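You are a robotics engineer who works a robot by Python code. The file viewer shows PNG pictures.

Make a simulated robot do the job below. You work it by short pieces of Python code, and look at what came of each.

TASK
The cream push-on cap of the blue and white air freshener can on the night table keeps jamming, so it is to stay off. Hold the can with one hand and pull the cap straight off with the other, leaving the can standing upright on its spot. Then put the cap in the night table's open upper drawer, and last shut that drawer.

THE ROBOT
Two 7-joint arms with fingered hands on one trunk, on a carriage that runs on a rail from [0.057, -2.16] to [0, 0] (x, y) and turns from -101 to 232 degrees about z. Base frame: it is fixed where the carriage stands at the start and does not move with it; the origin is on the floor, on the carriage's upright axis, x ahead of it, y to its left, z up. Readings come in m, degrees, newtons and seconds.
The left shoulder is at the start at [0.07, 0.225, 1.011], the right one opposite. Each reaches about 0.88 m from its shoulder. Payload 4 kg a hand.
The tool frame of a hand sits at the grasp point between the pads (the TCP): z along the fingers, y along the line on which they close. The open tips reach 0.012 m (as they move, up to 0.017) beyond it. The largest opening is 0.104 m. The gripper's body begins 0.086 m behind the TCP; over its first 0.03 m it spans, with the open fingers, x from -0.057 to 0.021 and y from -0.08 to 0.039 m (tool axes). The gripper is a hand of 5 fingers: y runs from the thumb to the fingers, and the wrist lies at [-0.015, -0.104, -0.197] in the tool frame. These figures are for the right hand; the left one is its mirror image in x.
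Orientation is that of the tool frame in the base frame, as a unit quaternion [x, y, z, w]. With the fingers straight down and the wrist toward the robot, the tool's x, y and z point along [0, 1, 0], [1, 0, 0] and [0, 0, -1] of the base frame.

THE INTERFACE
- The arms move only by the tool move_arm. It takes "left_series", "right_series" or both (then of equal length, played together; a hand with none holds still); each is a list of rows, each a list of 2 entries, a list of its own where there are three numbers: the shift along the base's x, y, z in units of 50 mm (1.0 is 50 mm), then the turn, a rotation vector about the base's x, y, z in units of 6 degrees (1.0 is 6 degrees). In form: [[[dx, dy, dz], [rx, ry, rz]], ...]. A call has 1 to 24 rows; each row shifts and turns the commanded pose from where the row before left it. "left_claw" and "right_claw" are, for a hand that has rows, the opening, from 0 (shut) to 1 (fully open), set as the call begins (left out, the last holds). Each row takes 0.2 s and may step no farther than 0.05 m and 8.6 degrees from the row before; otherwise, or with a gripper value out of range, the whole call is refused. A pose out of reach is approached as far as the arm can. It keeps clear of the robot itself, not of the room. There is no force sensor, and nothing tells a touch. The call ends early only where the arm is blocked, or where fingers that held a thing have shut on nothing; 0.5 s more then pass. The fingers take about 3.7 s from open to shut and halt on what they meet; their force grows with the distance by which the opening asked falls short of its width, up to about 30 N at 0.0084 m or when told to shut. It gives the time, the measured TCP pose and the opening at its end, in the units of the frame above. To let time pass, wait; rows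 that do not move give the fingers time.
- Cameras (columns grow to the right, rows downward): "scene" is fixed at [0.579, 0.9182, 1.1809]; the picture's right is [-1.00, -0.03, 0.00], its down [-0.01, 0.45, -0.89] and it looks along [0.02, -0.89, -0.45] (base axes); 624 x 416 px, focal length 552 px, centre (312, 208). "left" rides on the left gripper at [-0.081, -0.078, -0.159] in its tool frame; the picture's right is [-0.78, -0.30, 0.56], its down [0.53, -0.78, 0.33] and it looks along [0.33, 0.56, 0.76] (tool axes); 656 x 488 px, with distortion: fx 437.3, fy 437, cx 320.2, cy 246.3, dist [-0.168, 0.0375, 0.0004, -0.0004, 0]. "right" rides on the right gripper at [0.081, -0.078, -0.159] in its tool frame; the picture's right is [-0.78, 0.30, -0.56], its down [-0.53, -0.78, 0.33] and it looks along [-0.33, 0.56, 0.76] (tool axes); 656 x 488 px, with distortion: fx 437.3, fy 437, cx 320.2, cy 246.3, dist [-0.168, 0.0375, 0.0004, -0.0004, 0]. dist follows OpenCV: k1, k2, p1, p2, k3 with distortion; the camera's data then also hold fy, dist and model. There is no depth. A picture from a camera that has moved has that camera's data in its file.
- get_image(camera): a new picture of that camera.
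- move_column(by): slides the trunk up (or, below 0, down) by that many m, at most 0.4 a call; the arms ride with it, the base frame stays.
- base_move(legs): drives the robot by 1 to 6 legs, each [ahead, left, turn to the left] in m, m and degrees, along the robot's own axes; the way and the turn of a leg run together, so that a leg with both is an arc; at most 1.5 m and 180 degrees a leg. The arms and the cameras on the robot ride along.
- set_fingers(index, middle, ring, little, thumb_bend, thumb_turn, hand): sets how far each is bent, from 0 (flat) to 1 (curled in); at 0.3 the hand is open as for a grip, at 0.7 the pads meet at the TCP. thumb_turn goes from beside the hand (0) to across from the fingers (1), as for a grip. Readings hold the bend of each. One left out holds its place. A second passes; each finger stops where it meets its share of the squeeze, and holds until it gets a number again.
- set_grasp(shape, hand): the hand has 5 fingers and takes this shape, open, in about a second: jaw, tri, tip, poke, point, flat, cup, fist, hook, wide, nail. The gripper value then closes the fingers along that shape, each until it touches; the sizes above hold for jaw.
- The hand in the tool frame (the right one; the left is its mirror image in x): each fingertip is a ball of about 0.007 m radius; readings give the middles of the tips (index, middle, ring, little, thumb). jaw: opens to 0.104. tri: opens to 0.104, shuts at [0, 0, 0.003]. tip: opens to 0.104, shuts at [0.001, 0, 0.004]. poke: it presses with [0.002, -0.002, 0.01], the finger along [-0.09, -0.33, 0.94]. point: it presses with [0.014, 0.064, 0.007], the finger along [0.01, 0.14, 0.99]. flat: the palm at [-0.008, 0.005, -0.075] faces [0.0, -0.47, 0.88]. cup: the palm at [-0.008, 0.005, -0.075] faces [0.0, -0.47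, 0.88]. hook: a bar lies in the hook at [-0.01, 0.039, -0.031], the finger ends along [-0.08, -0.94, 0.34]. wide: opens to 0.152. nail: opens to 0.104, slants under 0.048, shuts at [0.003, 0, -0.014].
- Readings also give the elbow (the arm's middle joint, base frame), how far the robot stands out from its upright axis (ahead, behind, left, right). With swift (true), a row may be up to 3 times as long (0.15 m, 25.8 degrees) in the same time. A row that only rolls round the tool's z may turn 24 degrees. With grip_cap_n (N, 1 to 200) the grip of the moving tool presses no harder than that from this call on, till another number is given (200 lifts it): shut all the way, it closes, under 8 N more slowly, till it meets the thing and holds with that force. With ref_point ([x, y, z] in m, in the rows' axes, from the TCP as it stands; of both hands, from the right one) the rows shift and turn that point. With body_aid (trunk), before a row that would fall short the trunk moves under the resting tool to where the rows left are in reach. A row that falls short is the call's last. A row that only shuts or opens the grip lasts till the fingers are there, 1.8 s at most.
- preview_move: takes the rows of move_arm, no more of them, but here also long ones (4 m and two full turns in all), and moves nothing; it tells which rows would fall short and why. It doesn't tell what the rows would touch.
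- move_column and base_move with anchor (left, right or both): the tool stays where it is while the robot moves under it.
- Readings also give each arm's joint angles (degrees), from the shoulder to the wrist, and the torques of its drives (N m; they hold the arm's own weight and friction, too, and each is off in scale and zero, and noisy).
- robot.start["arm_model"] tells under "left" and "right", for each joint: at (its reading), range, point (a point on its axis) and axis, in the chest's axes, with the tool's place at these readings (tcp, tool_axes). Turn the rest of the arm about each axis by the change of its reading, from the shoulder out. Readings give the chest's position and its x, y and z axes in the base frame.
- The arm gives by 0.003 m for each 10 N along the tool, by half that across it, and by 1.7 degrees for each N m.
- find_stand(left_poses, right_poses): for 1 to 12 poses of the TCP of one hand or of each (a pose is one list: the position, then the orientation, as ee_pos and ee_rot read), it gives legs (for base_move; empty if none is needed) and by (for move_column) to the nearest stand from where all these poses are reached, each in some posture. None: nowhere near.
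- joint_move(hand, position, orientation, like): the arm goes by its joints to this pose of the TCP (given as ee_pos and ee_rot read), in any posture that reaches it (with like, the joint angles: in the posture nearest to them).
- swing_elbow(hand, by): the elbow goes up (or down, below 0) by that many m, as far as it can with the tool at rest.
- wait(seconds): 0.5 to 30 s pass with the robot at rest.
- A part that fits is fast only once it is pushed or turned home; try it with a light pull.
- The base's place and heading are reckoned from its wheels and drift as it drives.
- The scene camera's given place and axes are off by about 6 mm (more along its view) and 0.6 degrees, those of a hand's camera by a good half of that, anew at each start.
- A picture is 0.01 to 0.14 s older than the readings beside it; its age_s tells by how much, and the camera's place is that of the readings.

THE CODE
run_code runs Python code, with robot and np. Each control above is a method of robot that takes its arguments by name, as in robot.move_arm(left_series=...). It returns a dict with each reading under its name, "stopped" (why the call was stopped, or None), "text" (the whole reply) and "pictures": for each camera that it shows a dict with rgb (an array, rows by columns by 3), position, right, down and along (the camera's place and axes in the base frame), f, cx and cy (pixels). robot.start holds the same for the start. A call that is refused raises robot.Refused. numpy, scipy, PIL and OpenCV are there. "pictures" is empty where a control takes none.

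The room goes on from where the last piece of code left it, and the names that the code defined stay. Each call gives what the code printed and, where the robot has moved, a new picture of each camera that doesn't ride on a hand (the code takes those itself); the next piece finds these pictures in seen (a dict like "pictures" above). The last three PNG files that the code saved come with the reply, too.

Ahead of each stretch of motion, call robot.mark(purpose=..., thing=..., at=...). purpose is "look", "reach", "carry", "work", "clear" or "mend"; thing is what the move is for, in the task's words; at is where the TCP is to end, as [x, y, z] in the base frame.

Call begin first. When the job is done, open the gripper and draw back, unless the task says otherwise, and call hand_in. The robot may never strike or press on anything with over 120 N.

Request:
begin()

```text
The code runs in /workdir/runs/start0.
time: 0.0
left_ee_pos: [0.4865, 0.3937, 0.9495]
left_ee_rot: [0.707, 0.707, 0.0, -0.001]
left_finger_gap: 0.1036
left_shape: jaw
left_bend: [0.3, 0.3, 0.3, 0.3, 0.3, 0.97]
left_fingertips: [[-0.0054, 0.0579, 0.0035], [0.0114, 0.0594, 0.0037], [0.0275, 0.0595, 0.0], [0.0431, 0.0567, -0.0192], [-0.0006, -0.0585, 0.0013]]
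left_joint angles: [46.6, 67.6, -9.6, 115.6, 70.2, -100.0, 27.6]
left_joint torques: [10.88, 8.95, 5.62, 0.96, -0.35, 0.65, -0.04]
left_elbow: [0.1808, 0.5392, 0.9337]
right_ee_pos: [0.4519, 0.0143, 1.005]
right_ee_rot: [0.707, 0.708, -0.001, 0.0]
right_finger_gap: 0.1035
right_shape: jaw
right_bend: [0.3, 0.3, 0.3, 0.3, 0.3, 0.97]
right_fingertips: [[0.0058, 0.0577, 0.0028], [-0.0105, 0.0582, 0.0045], [-0.028, 0.0585, -0.0008], [-0.0432, 0.0571, -0.0189], [-0.0001, -0.0588, 0.0026]]
right_joint angles: [100.1, 14.3, -64.4, 111.5, 70.4, -115.2, 86.9]
right_joint torques: [14.45, -0.3, 6.36, -2.2, -0.88, -0.09, -0.03]
right_elbow: [0.396, -0.293, 1.0777]
trunk travel left (down, up): [-0.506, 0.434]
robot x, y, heading: [0.003, -0.0018, 0.0]
stands out: [0.562, 0.228, 0.616, 2.383]
chest position: [-0.0006, -0.0002, 1.0109]
chest axes: [[1.0, 0.0, 0.0], [0.0, 1.0, 0.0], [0.0, 0.0, 1.0]]
at 0 s; pictures: scene
```

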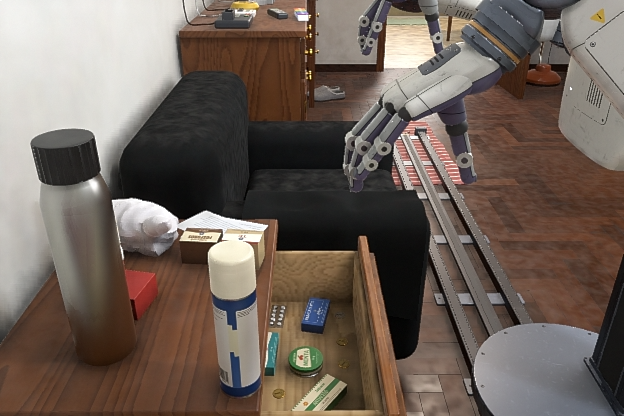

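```python
from PIL import Image
import cv2, json
st=robot.start
print(st.keys())
print(st['arm_model'])
def save(p,name,scale=1,crop=None):
    im=Image.fromarray(np.asarray(p['rgb']).astype(np.uint8))
    if crop: im=im.crop(crop)
    if scale!=1: im=im.resize((int(im.width*scale),int(im.height*scale)),Image.BICUBIC)
    im.save(name)
P0={}
for c in ['scene','left','right']:
    r=robot.get_image(camera=c)
    p=r['pictures'][c]; P0[c]=p
    print(c,{k:v for k,v in p.items() if k!='rgb'})
    save(p,c+'0.png',2)
```

```text
dict_keys(['stopped', 'text', 'time', 'left_ee_pos', 'left_ee_rot', 'left_finger_gap', 'left_shape', 'left_bend', 'left_fingertips', 'left_joint angles', 'left_joint torques', 'left_elbow', 'right_ee_pos', 'right_ee_rot', 'right_finger_gap', 'right_shape', 'right_bend', 'right_fingertips', 'right_joint angles', 'right_joint torques', 'right_elbow', 'trunk travel left (down, up)', 'robot x, y, heading', 'stands out', 'chest position', 'chest axes', 'pictures', 'arm_model'])
{'left': {'at': [46.59, 67.64, -9.6, 115.57, 70.25, -99.97, 27.63], 'range': [[-66.0, 170.0], [-23.0, 147.0], [-147.0, 147.0], [2.0, 144.0], [-164.0, 164.0], [-115.0, 115.0], [-172.0, 172.0]], 'point': [[0.07, 0.155, 0.0], [0.07, 0.225, 0.0], [0.0982, 0.3193, -0.0267], [0.1797, 0.5382, -0.0767], [0.2523, 0.5076, -0.0082], [0.3813, 0.4083, 0.1362], [0.4144, 0.4083, 0.0923]], 'axis': [[0.0, -1.0, 0.0], [0.6872, 0.0, 0.7265], [-0.2763, -0.9248, 0.2614], [0.5479, -0.375, -0.7477], [-0.593, 0.4564, -0.6634], [-0.3701, -0.8862, -0.2787], [-0.6017, 0.0001, 0.7987]], 'slides': [False, False, False, False, False, False, False], 'tcp': [0.4857, 0.3932, -0.0611], 'tool_axes': [[-0.0003, 1.0, -0.0003], [1.0, 0.0003, -0.0002], [-0.0002, -0.0003, -1.0]]}, 'right': {'at': [100.1, 14.26, -64.44,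 111.52, 70.38, -115.17, 86.91], 'range': [[-66.0, 170.0], [-23.0, 147.0], [-147.0, 147.0], [2.0, 144.0], [-164.0, 164.0], [-115.0, 115.0], [-172.0, 172.0]], 'point': [[0.07, -0.155, 0.0], [0.07, -0.225, 0.0], [0.1673, -0.2501, 0.0173], [0.3973, -0.2913, 0.067], [0.3939, -0.1969, 0.1114], [0.3467, -0.0003, 0.1917], [0.3798, -0.0003, 0.1478]], 'axis': [[0.0, -1.0, 0.0], [0.1753, 0.0, -0.9845], [0.9542, -0.2464, 0.1699], [-0.2628, -0.4181, 0.8695], [-0.2168, 0.9038, 0.3691], [0.7973, -0.0542, 0.6011], [0.602, 0.0, -0.7985]], 'slides': [False, False, False, False, False, False, False], 'tcp': [0.4512, 0.0148, -0.0055], 'tool_axes': [[0.0002, 1.0, 0.0002], [1.0, -0.0002, 0.0002], [0.0002, 0.0002, -1.0]]}}
scene {'position': array([0.579 , 0.9182, 1.1809]), 'right': array([-0.9997, -0.025 ,  0.    ]), 'down': array([-0.0112,  0.4501, -0.8929]), 'along': array([ 0.0223, -0.8926, -0.4502]), 'f': 551.6, 'cx': 312.0, 'cy': 208.0, 'age_s': 0.1}
left {'position': array([0.4079, 0.3111, 1.1084]), 'right': array([-0.2965, -0.7759, -0.5569]), 'down': array([-0.7768,  0.5351, -0.3321]), 'along': array([ 0.5556,  0.3341, -0.7614]), 'f': 437.3, 'cx': 320.2, 'cy': 246.3, 'fy': 437.0, 'dist': array([-0.168 ,  0.0375,  0.0004, -0.0004,  0.    ]), 'model': 'radial', 'age_s': 0.044}
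right {'position': array([0.3741, 0.0959, 1.1639]), 'right': array([ 0.2966, -0.7767,  0.5556]), 'down': array([-0.7767, -0.5348, -0.3329]), 'along': array([ 0.5557, -0.3328, -0.7619]), 'f': 437.3, 'cx': 320.2, 'cy': 246.3, 'fy': 437.0, 'dist': array([-0.168 ,  0.0375,  0.0004, -0.0004,  0.    ]), 'model': 'radial', 'age_s': 0.025}
at 0 s; pictures: scene0.png, left0.png, right0.png
```

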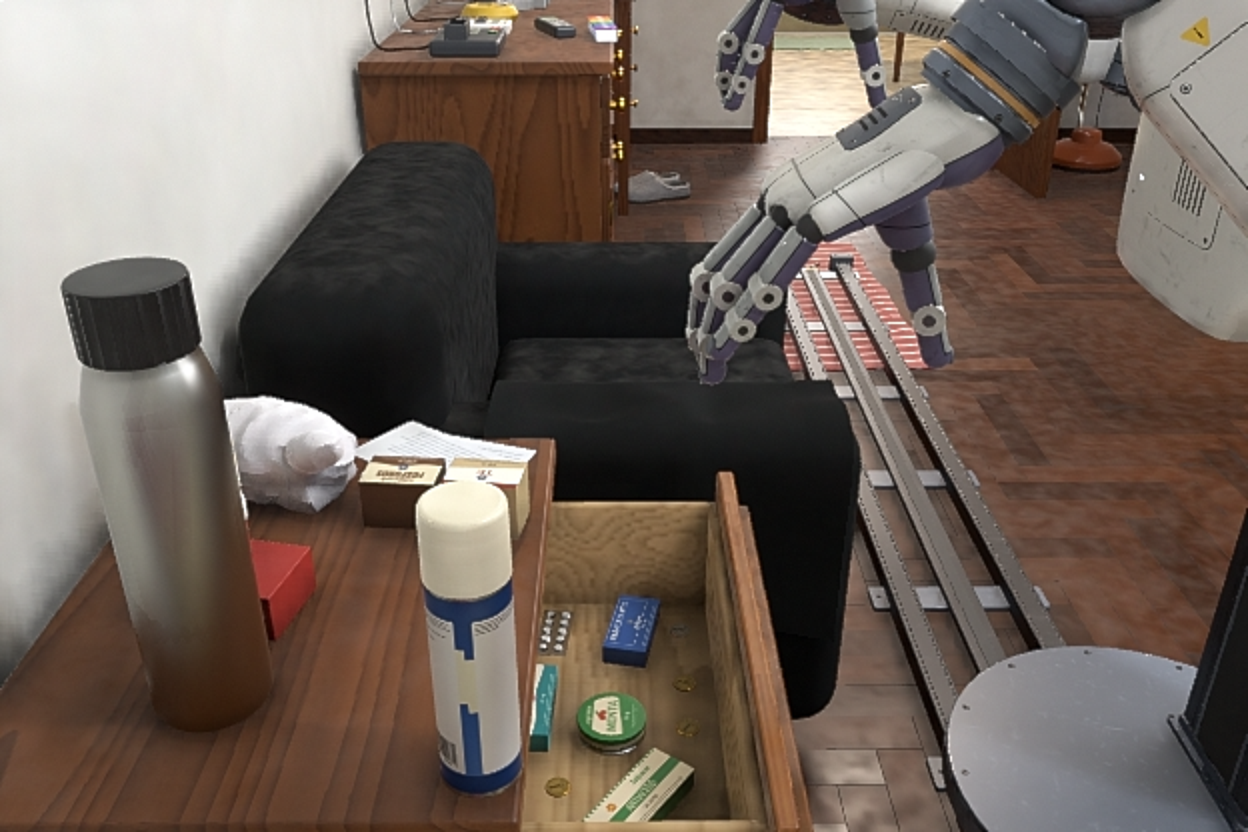

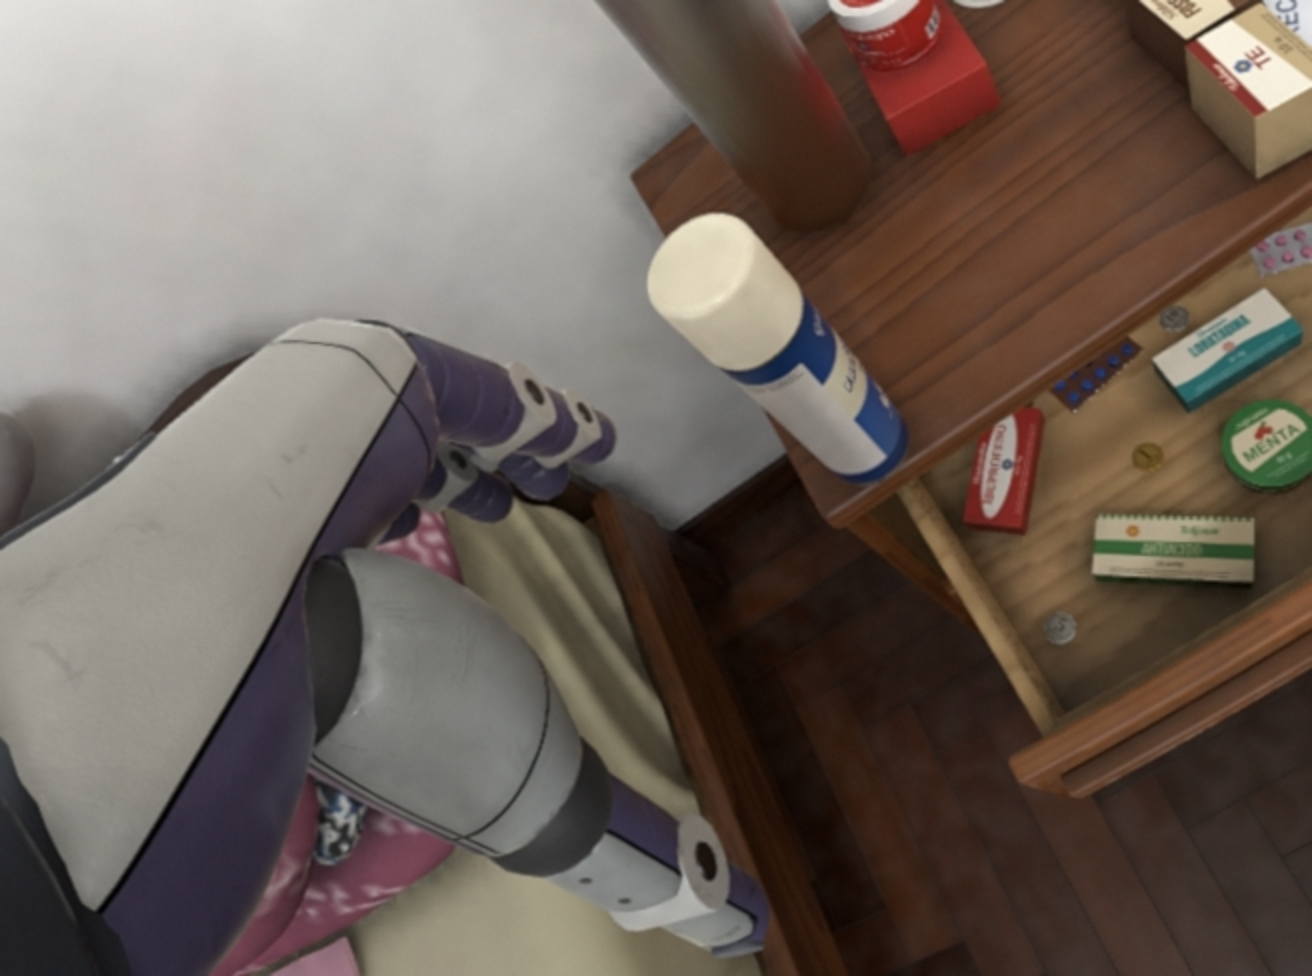

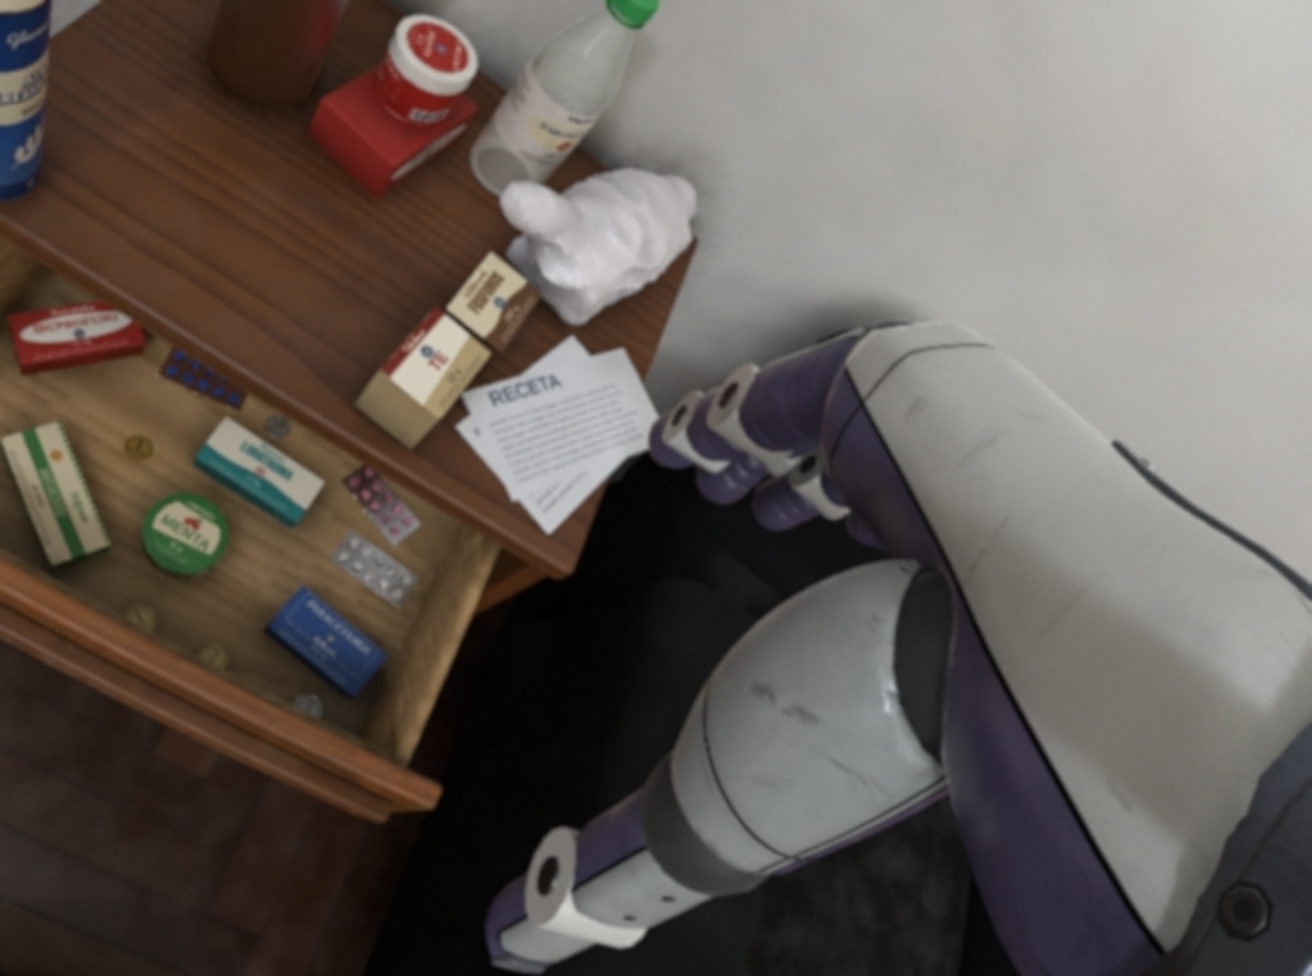

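```python
from scipy.spatial.transform import Rotation as Rot
from scipy.optimize import least_squares
np.set_printoptions(precision=4,suppress=True,linewidth=160)
def KD(p):
    K=np.array([[p['f'],0,p['cx']],[0,p.get('fy',p['f']),p['cy']],[0,0,1.]])
    D=np.array(p.get('dist',np.zeros(5)),float)
    return K,D
def CR(p): return np.array([p['right'],p['down'],p['along']]).T
def ray(p,uv):
    K,D=KD(p)
    n=cv2.undistortPointsIter(np.array([[uv]],float),K,D,None,None,(3,100,1e-9))[0,0]
    d=CR(p)@np.array([n[0],n[1],1]); return np.array(p['position']),d/np.linalg.norm(d)
def proj(p,X):
    X=np.atleast_2d(np.array(X,float)); K,D=KD(p)
    c=(X-p['position'])@CR(p)
    uv,_=cv2.projectPoints(c,np.zeros(3),np.zeros(3),K,D); return uv[:,0,:]
def tri(obs):
    A=np.zeros((3,3));b=np.zeros(3)
    for p,uv in obs:
        o,d=ray(p,uv);M=np.eye(3)-np.outer(d,d);A+=M;b+=M@o
    X=np.linalg.solve(A,b)
    return X,[np.round(proj(p,X)[0]-uv,1) for p,uv in obs]
def onz(p,uv,z):
    o,d=ray(p,uv);return o+d*(z-o[2])/d[2]
S,L,R=P0['scene'],P0['left'],P0['right']
h=lambda u,v:((u+.5)/2-.5,(v+.5)/2-.5)
print('cap top',tri([(S,h(463,503)),(L,h(701,266))]))
print('menta',tri([(S,h(611,716)),(L,h(1272,443)),(R,h(185,533))]))
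print('coin',tri([(S,h(558,787)),(L,h(1148,457)),(R,h(139,447))]))
print('table corner front right',tri([(S,h(554,439)),(R,h(575,568))]))
print('drawer front right top',tri([(S,h(725,473)),(R,h(438,795))]))
print('te box corner bottom',tri([(L,h(1259,177)),(R,h(358,404))]))
print('paracet',tri([(S,h(660,598)),(R,h(355,692))]))
save(S,'a.png',5,(180,220,420,416))
save(L,'b.png',4,(300,80,520,300))
```

```text
cap top (array([0.6871, 0.3631, 0.8413]), [array([0.9, 0.9]), array([-0.6, -1.7])])
menta (array([0.6059, 0.1388, 0.4758]), [array([2.7, 1.8]), array([ 1.5, -1.5]), array([ 1.4, -2.9])])
coin (array([0.6514, 0.2081, 0.4576]), [array([1.9, 1.5]), array([ 1.5, -1.2]), array([ 0.6, -2.2])])
table corner front right (array([ 0.6763, -0.11  ,  0.6323]), [array([1.4, 1. ]), array([ 1.8, -1.8])])
drawer front right top (array([ 0.4941, -0.092 ,  0.6043]), [array([2.2, 0.8]), array([ 2.4, -2.9])])
te box corner bottom (array([0.696 , 0.0834, 0.622 ]), [array([0.6, 0.8]), array([ 0.5, -0.7])])
paracet (array([ 0.561 , -0.0361,  0.4833]), [array([2.1, 0.9]), array([ 2.1, -2.3])])
at 0 s; pictures: a.png, b.png
```

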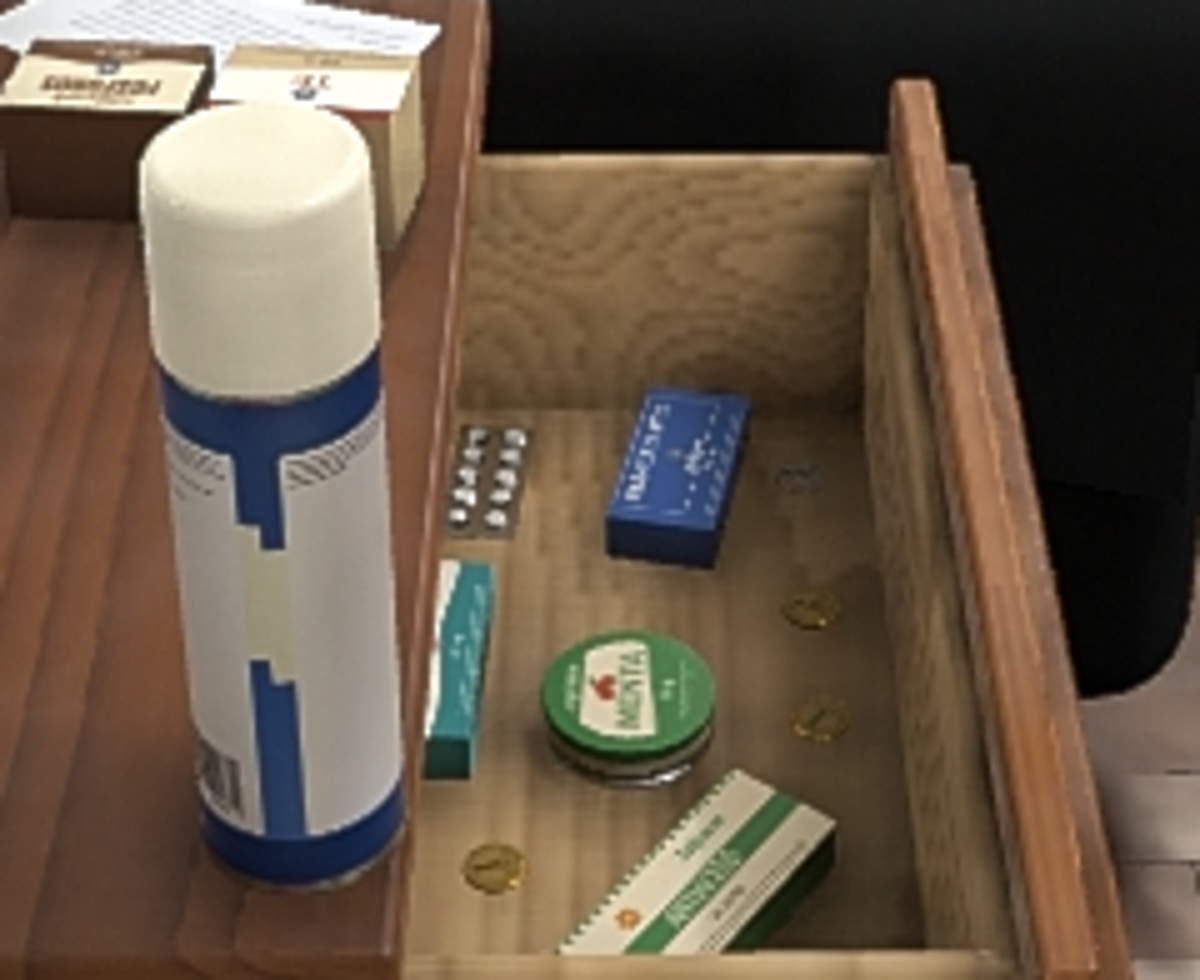

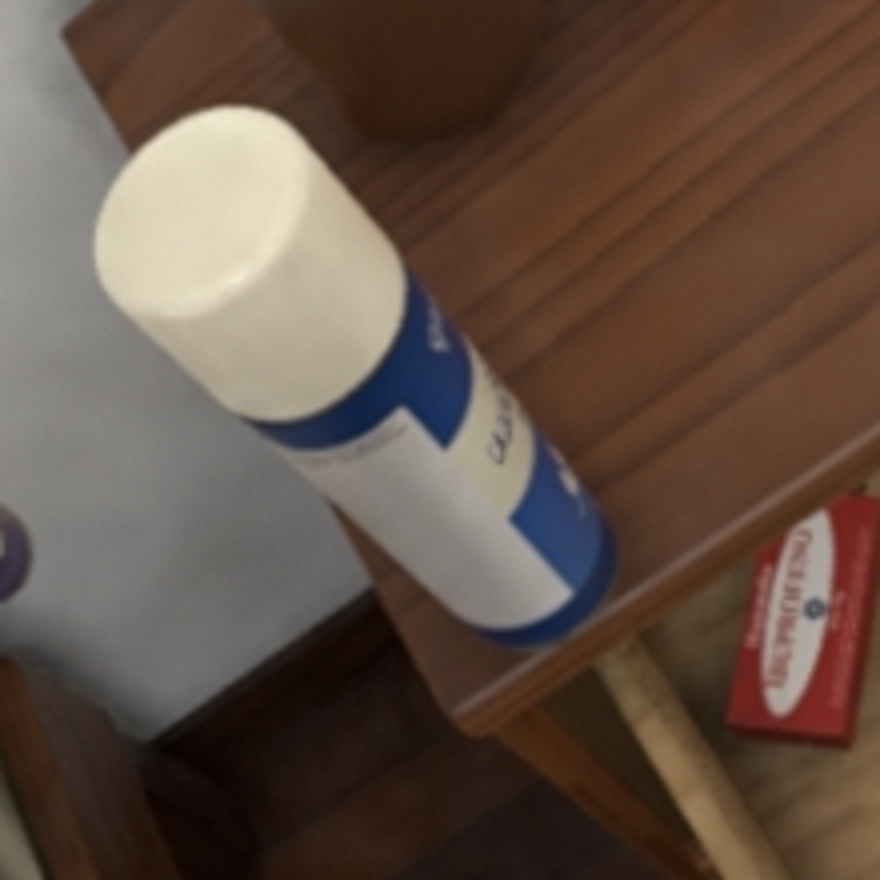

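```python
save(L,'a.png',4,(406,0,656,250))
save(L,'b.png',4,(406,180,656,430))
save(R,'c.png',4,(0,120,300,420))
```

```text
at 0 s; pictures: a.png, b.png, c.png
```

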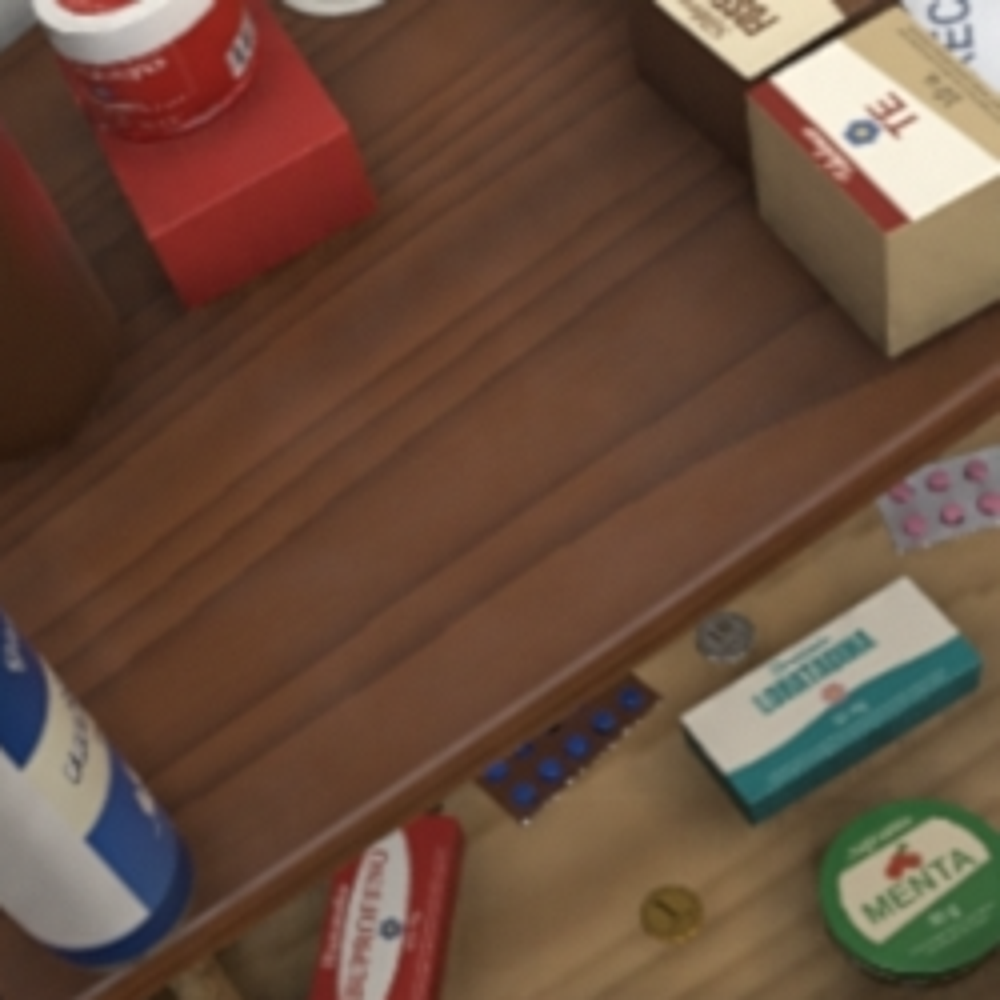

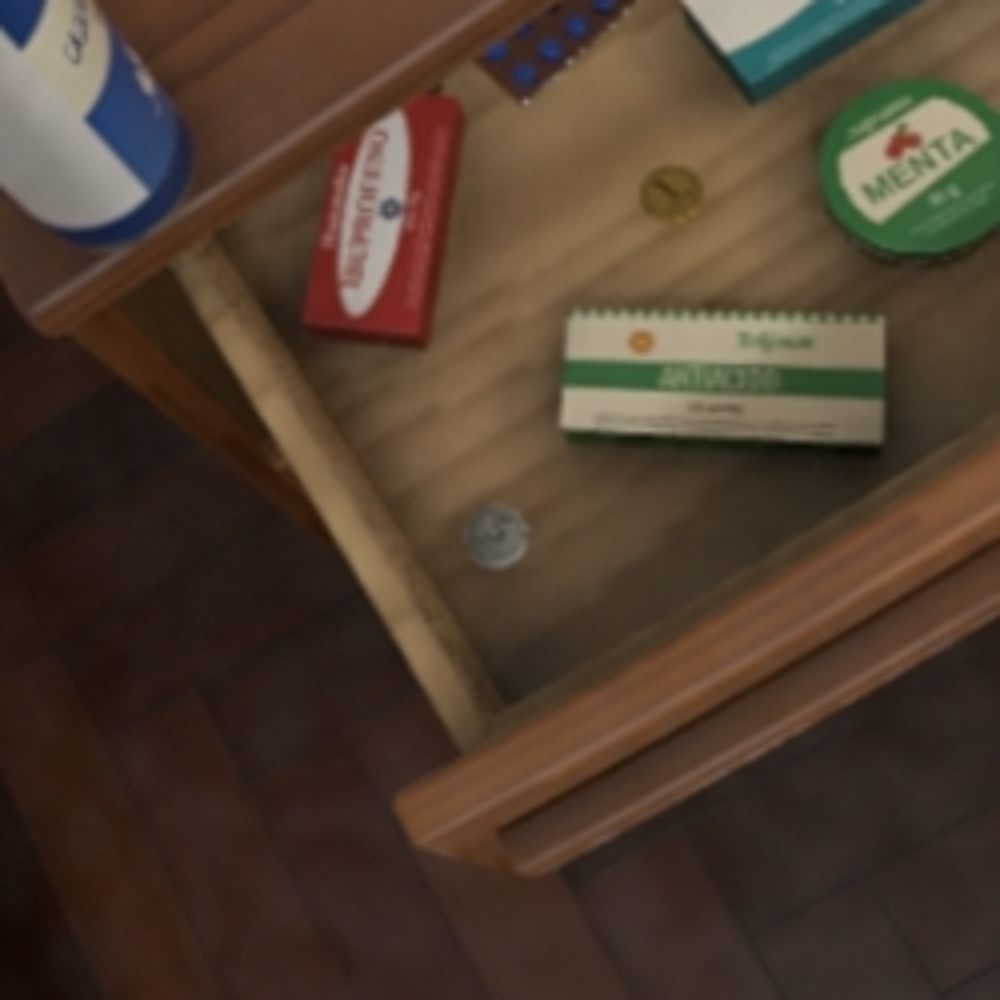

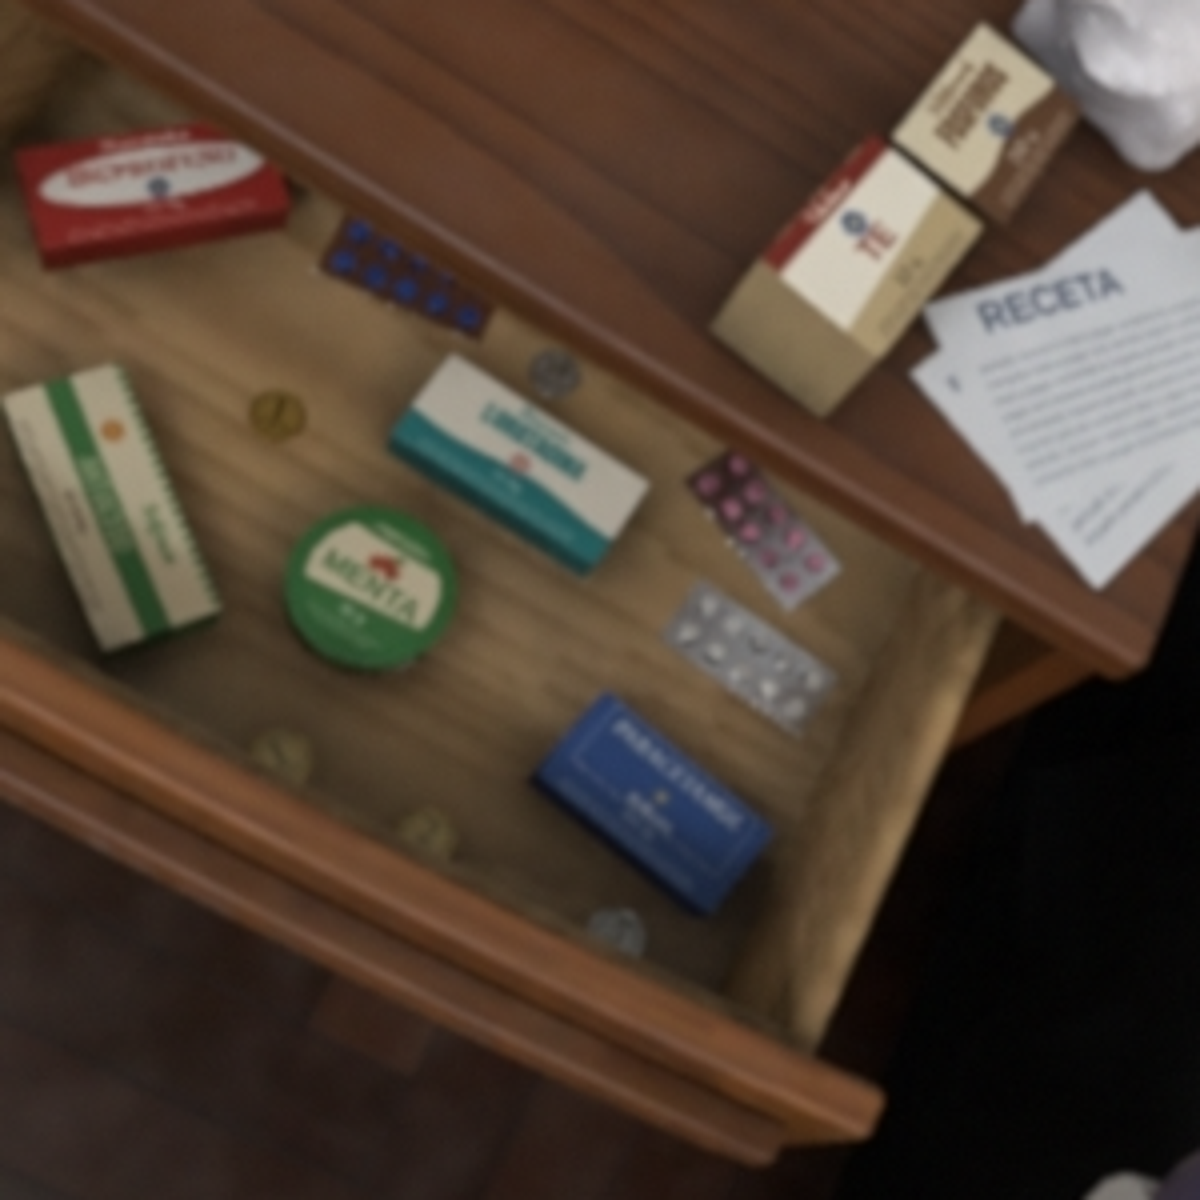

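```python
def z_(x0,y0,s): return lambda u,v:(x0+(u+.5)/s-.5,y0+(v+.5)/s-.5)
sa=z_(180,220,5); la=z_(406,0,4); lb=z_(406,180,4); rc=z_(0,120,4); lc=z_(300,80,4)
pts={
'coin':dict(S=sa(495,867),L=la(672,913),R=rc(277,415)),
'orange':dict(S=sa(627,918),L=lb(642,342),R=rc(113,431)),
'apple':dict(S=sa(603,688),L=la(904,861),R=rc(387,567)),
'telogo':dict(S=sa(308,93),L=la(861,132),R=rc(854,222)),
'coin2':dict(L=la(724,637),R=rc(554,374)),
'ibu':dict(L=la(390,929),R=rc(159,188)),
'lora':dict(L=la(835,692),R=rc(519,463)),
'coin3':dict(S=sa(819,720),R=rc(281,759)),
'coin4':dict(S=sa(811,609),R=rc(427,836)),
'coin5':dict(S=sa(797,475),R=rc(616,933)),
'para':dict(S=sa(676,454),R=rc(661,796)),
'foslogo':dict(S=sa(109,67),R=rc(1001,127)),
'anti1':dict(S=sa(836,822),L=lb(884,443),R=rc(106,650)),
'anti2':dict(S=sa(737,768),L=lb(886,314),R=rc(221,609)),
'redbox':dict(S=h(312,547),L=la(345,125),R=h(384,174)),
'captop':dict(S=sa(255,157),L=lc(201,209)),
}
cams0={'S':S,'L':L,'R':R}
def adj(p,x):
    q=dict(p); M=Rot.from_rotvec(x[3:6]).as_matrix()
    q['position']=p['position']+x[:3]
    for k in ['right','down','along']: q[k]=M@p[k]
    return q
names=list(pts)
X0=np.array([tri([(cams0[c],uv) for c,uv in pts[n].items()])[0] for n in names])
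def res(x):
    cs={c:adj(cams0[c],x[6*i:6*i+6]) for i,c in enumerate('SLR')}
    r=[]
    for i,n in enumerate(names):
        X=x[18+3*i:21+3*i]
        for c,uv in pts[n].items(): r+=list((proj(cs[c],X)[0]-uv)/(1.0 if n in('redbox','captop') else 0.4))
    for i,s in enumerate([1,.55,.55]):
        r+=list(x[6*i:6*i+3]/(0.004*s))+list(x[6*i+3:6*i+6]/np.radians(.4*s))
    return np.array(r)
sol=least_squares(res,np.r_[np.zeros(18),X0.ravel()],x_scale=0.001)
x=sol.x
print(sol.cost)
for i in range(3):print(x[6*i:6*i+3],np.degrees(x[6*i+3:6*i+6]))
for i,n in enumerate(names):print(n,x[18+3*i:21+3*i])
xS,xL,xR=x[:6],x[6:12],x[12:18]
S1,L1,R1=adj(S,xS),adj(L,xL),adj(R,xR)
from PIL import ImageDraw
def overlay(p,name,curves,scale=2,crop=None,dots=()):
    im=Image.fromarray(np.asarray(p['rgb']).astype(np.uint8))
    x0,y0=0,0
    if crop: im=im.crop(crop);x0,y0=crop[:2]
    im=im.resize((int(im.width*scale),int(im.height*scale)),Image.BICUBIC)
    d=ImageDraw.Draw(im)
    for c in curves:
        uv=(proj(p,c)-[x0,y0]+.5)*scale-.5
        d.line([tuple(a) for a in uv],fill=(0,255,0),width=1)
    for c in dots:
        u,v=((proj(p,c)-[x0,y0]+.5)*scale-.5)[0]
        d.ellipse([u-3,v-3,u+3,v+3],outline=(255,0,0))
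    im.save(name)
def tips(r,hand):
    return np.array(r[hand+'_ee_pos'])+Rot.from_quat(r[hand+'_ee_rot']).apply(np.array(r[hand+'_fingertips']))
overlay(S1,'a.png',[],5,(320,0,520,210),dots=list(tips(st,'left'))+list(tips(st,'right')))
overlay(L1,'b.png',[],3,(150,150,450,488),dots=list(tips(st,'left')))
```

```text
16.9943506036336
[0.0019 0.0004 0.0001] [ 0.2685  0.3119 -0.2601]
[-0.0007 -0.0011 -0.0004] [-0.0231  0.0906 -0.0692]
[0.0001 0.0009 0.0003] [-0.0382 -0.1941  0.2083]
coin [0.6502 0.209  0.4557]
orange [0.6023 0.2503 0.4757]
apple [0.6145 0.1385 0.4737]
telogo [0.7226 0.069  0.6846]
coin2 [0.7338 0.1288 0.4533]
ibu [0.6963 0.2973 0.4751]
lora [0.6794 0.1189 0.4771]
coin3 [0.5344 0.1327 0.4548]
coin4 [0.536  0.0714 0.4555]
coin5 [ 0.5387 -0.0105  0.4566]
para [0.5899 0.0024 0.4766]
foslogo [0.7992 0.0427 0.6795]
anti1 [0.5314 0.2046 0.4751]
anti2 [0.5663 0.1797 0.4758]
redbox [0.8499 0.1634 0.6708]
captop [0.687  0.3621 0.8385]
at 0 s; pictures: a.png, b.png
```

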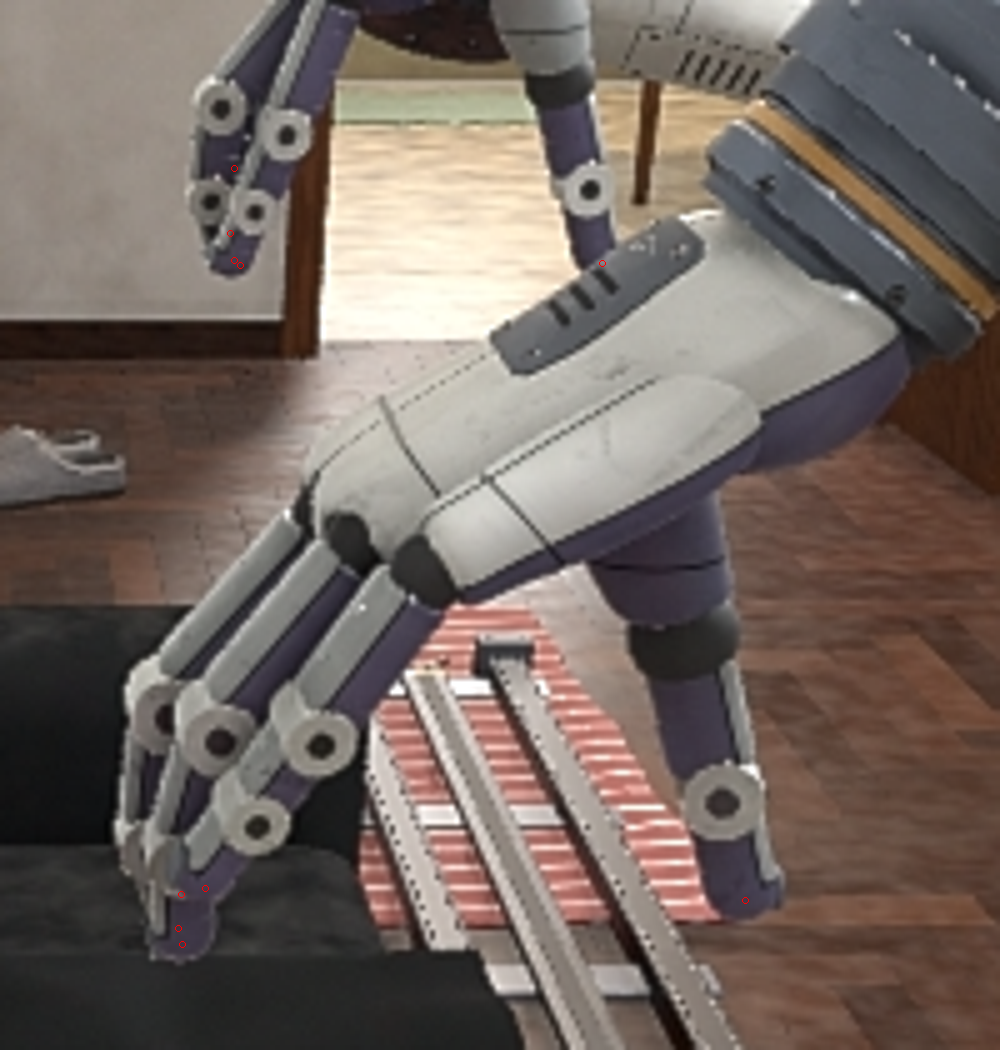

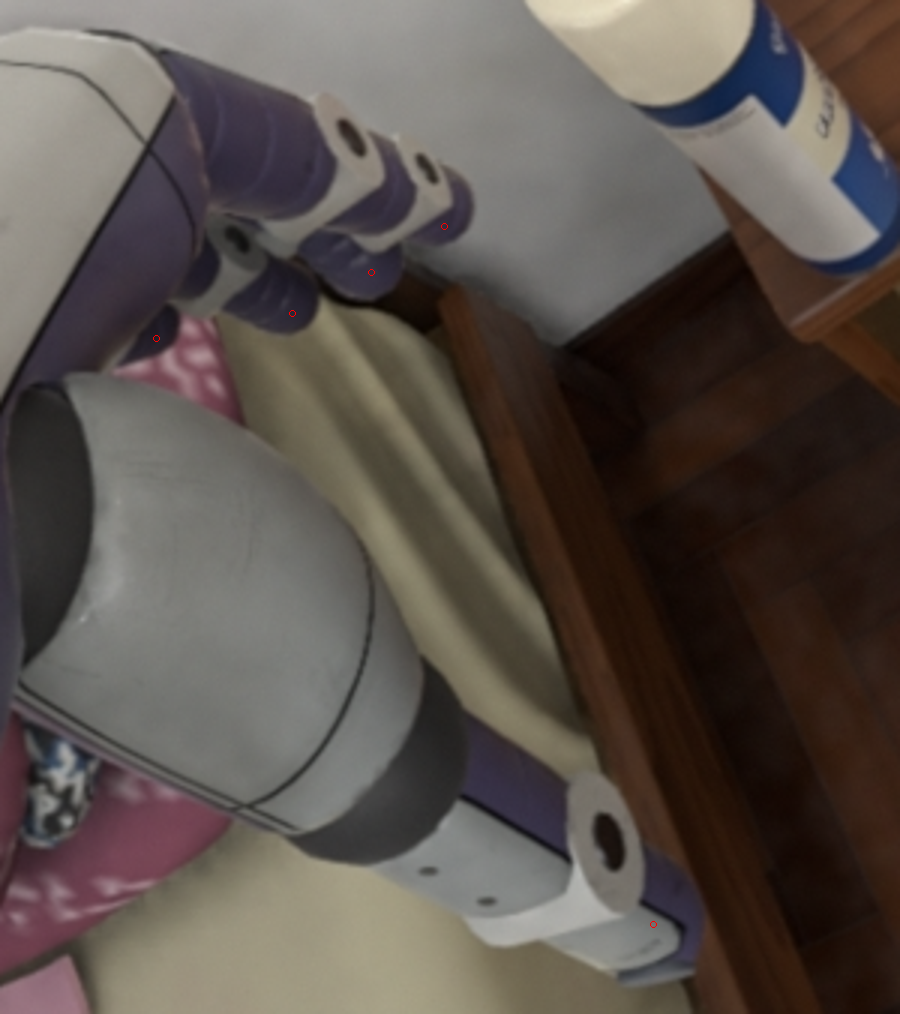

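```python
def circ(c,r,z,n=60):
    t=np.linspace(0,2*np.pi,n);return np.c_[c[0]+r*np.cos(t),c[1]+r*np.sin(t),np.full(n,z)]
C=np.array([0.687,0.362]);rad=0.0265
cs=[circ(C,rad,z) for z in (0.838,0.780,0.626)]
overlay(S1,'a.png',cs,5,(180,220,320,416))
overlay(L1,'b.png',cs,5,(300,80,500,280))
overlay(R1,'c.png',cs,5,(0,0,120,140))
print('te bottom',tri([(L1,la(892,358)),(R1,rc(711,325))]))
print('tbl corner FR',tri([(S1,h(554,439)),(R1,rc(1145,655))]))
print('drawer FR top',tri([(S1,sa(930,80)),(R1,rc(868,1128))]),tri([(S1,sa(895,80)),(R1,rc(884,1098))]))
for z in (0.626,):
    print('tbl FL',onz(L1,lc(457,717),z),'BL',onz(L1,lc(63,35),z),'BR',onz(R1,h(697,240),z),'FR',onz(R1,rc(1145,655),z))
    print('bottle base',onz(S1,h(210,690),z),onz(L1,h(815,180),z),onz(R1,h(268,58),z))
print('drawer FL top',onz(L1,lb(396,797),.602),onz(L1,lb(415,843),.602))
print('handle right end',tri([(S1,sa(970,167)),(R1,rc(770,1150))]))
print('side wall R top',tri([(S1,sa(888,156)),(R1,rc(815,1055))]))
print('side wall L top',onz(L1,lb(462,750),.58),onz(L1,lb(172,265),.58),onz(L1,lb(485,725),.58),onz(S1,sa(700,955),.58))
print('floor coin L',onz(L1,lb(497,537),.455))
print('anti',[onz(L1,lb(*a),.475) for a in [(570,312),(560,432),(884,443),(886,314)]])
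print('ibu',[onz(L1,lb(*a),.475) for a in [(303,325),(428,338),(460,100)]])
print('lora',[onz(R1,rc(*a),.477) for a in [(452,355),(390,436),(590,567),(650,487)]])
print('para',[onz(R1,rc(*a),.477) for a in [(608,694),(535,775),(708,912),(775,832)]])
print('menta',onz(R1,rc(372,588),.474),onz(R1,rc(287,588),.474))
```

```text
te bottom (array([0.6901, 0.0875, 0.632 ]), [array([-0.6, -0.8]), array([-0.5,  0.7])])
tbl corner FR (array([ 0.6741, -0.1051,  0.6315]), [array([-0.4, -0.3]), array([-0.5,  0.5])])
drawer FR top (array([ 0.4859, -0.0899,  0.603 ]), [array([-0.1, -0. ]), array([-0.1,  0.1])]) (array([ 0.499 , -0.0921,  0.6009]), [array([0.6, 0.2]), array([ 0.7, -0.8])])
tbl FL [0.66   0.4079 0.626 ] BL [1.0502 0.4193 0.626 ] BR [ 1.0687 -0.0958  0.626 ] FR [ 0.6784 -0.1076  0.626 ]
bottle base [0.8988 0.2875 0.626 ] [0.9059 0.2948 0.626 ] [0.9143 0.2999 0.626 ]
drawer FL top [0.4871 0.3829 0.602 ] [0.4739 0.384  0.602 ]
handle right end (array([ 0.4699, -0.0713,  0.5724]), [array([-0.6, -0.2]), array([-0.6,  0.7])])
side wall R top (array([ 0.5042, -0.0705,  0.5776]), [array([-0.4, -0.2]), array([-0.5,  0.5])])
side wall L top [0.4937 0.3633 0.58  ] [0.6728 0.3677 0.58  ] [0.4968 0.3543 0.58  ] [0.5785 0.3619 0.58  ]
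floor coin L [0.574  0.3283 0.455 ]
anti [array([0.6253, 0.2647, 0.475 ]), array([0.5898, 0.2905, 0.475 ]), array([0.531 , 0.2047, 0.475 ]), array([0.5669, 0.1794, 0.475 ])]
ibu [array([0.6747, 0.3477, 0.475 ]), array([0.6447, 0.3115, 0.475 ]), array([0.7189, 0.2529, 0.475 ])]
lora [array([0.7041, 0.1656, 0.477 ]), array([0.6598, 0.1663, 0.477 ]), array([0.6573, 0.0726, 0.477 ]), array([0.7018, 0.0693, 0.477 ])]
para [array([0.615 , 0.0405, 0.477 ]), array([0.5719, 0.0491, 0.477 ]), array([ 0.5579, -0.0355,  0.477 ]), array([ 0.5999, -0.045 ,  0.477 ])]
menta [0.6039 0.1388 0.474 ] [0.5866 0.1648 0.474 ]
at 0 s; pictures: a.png, b.png, c.png
```

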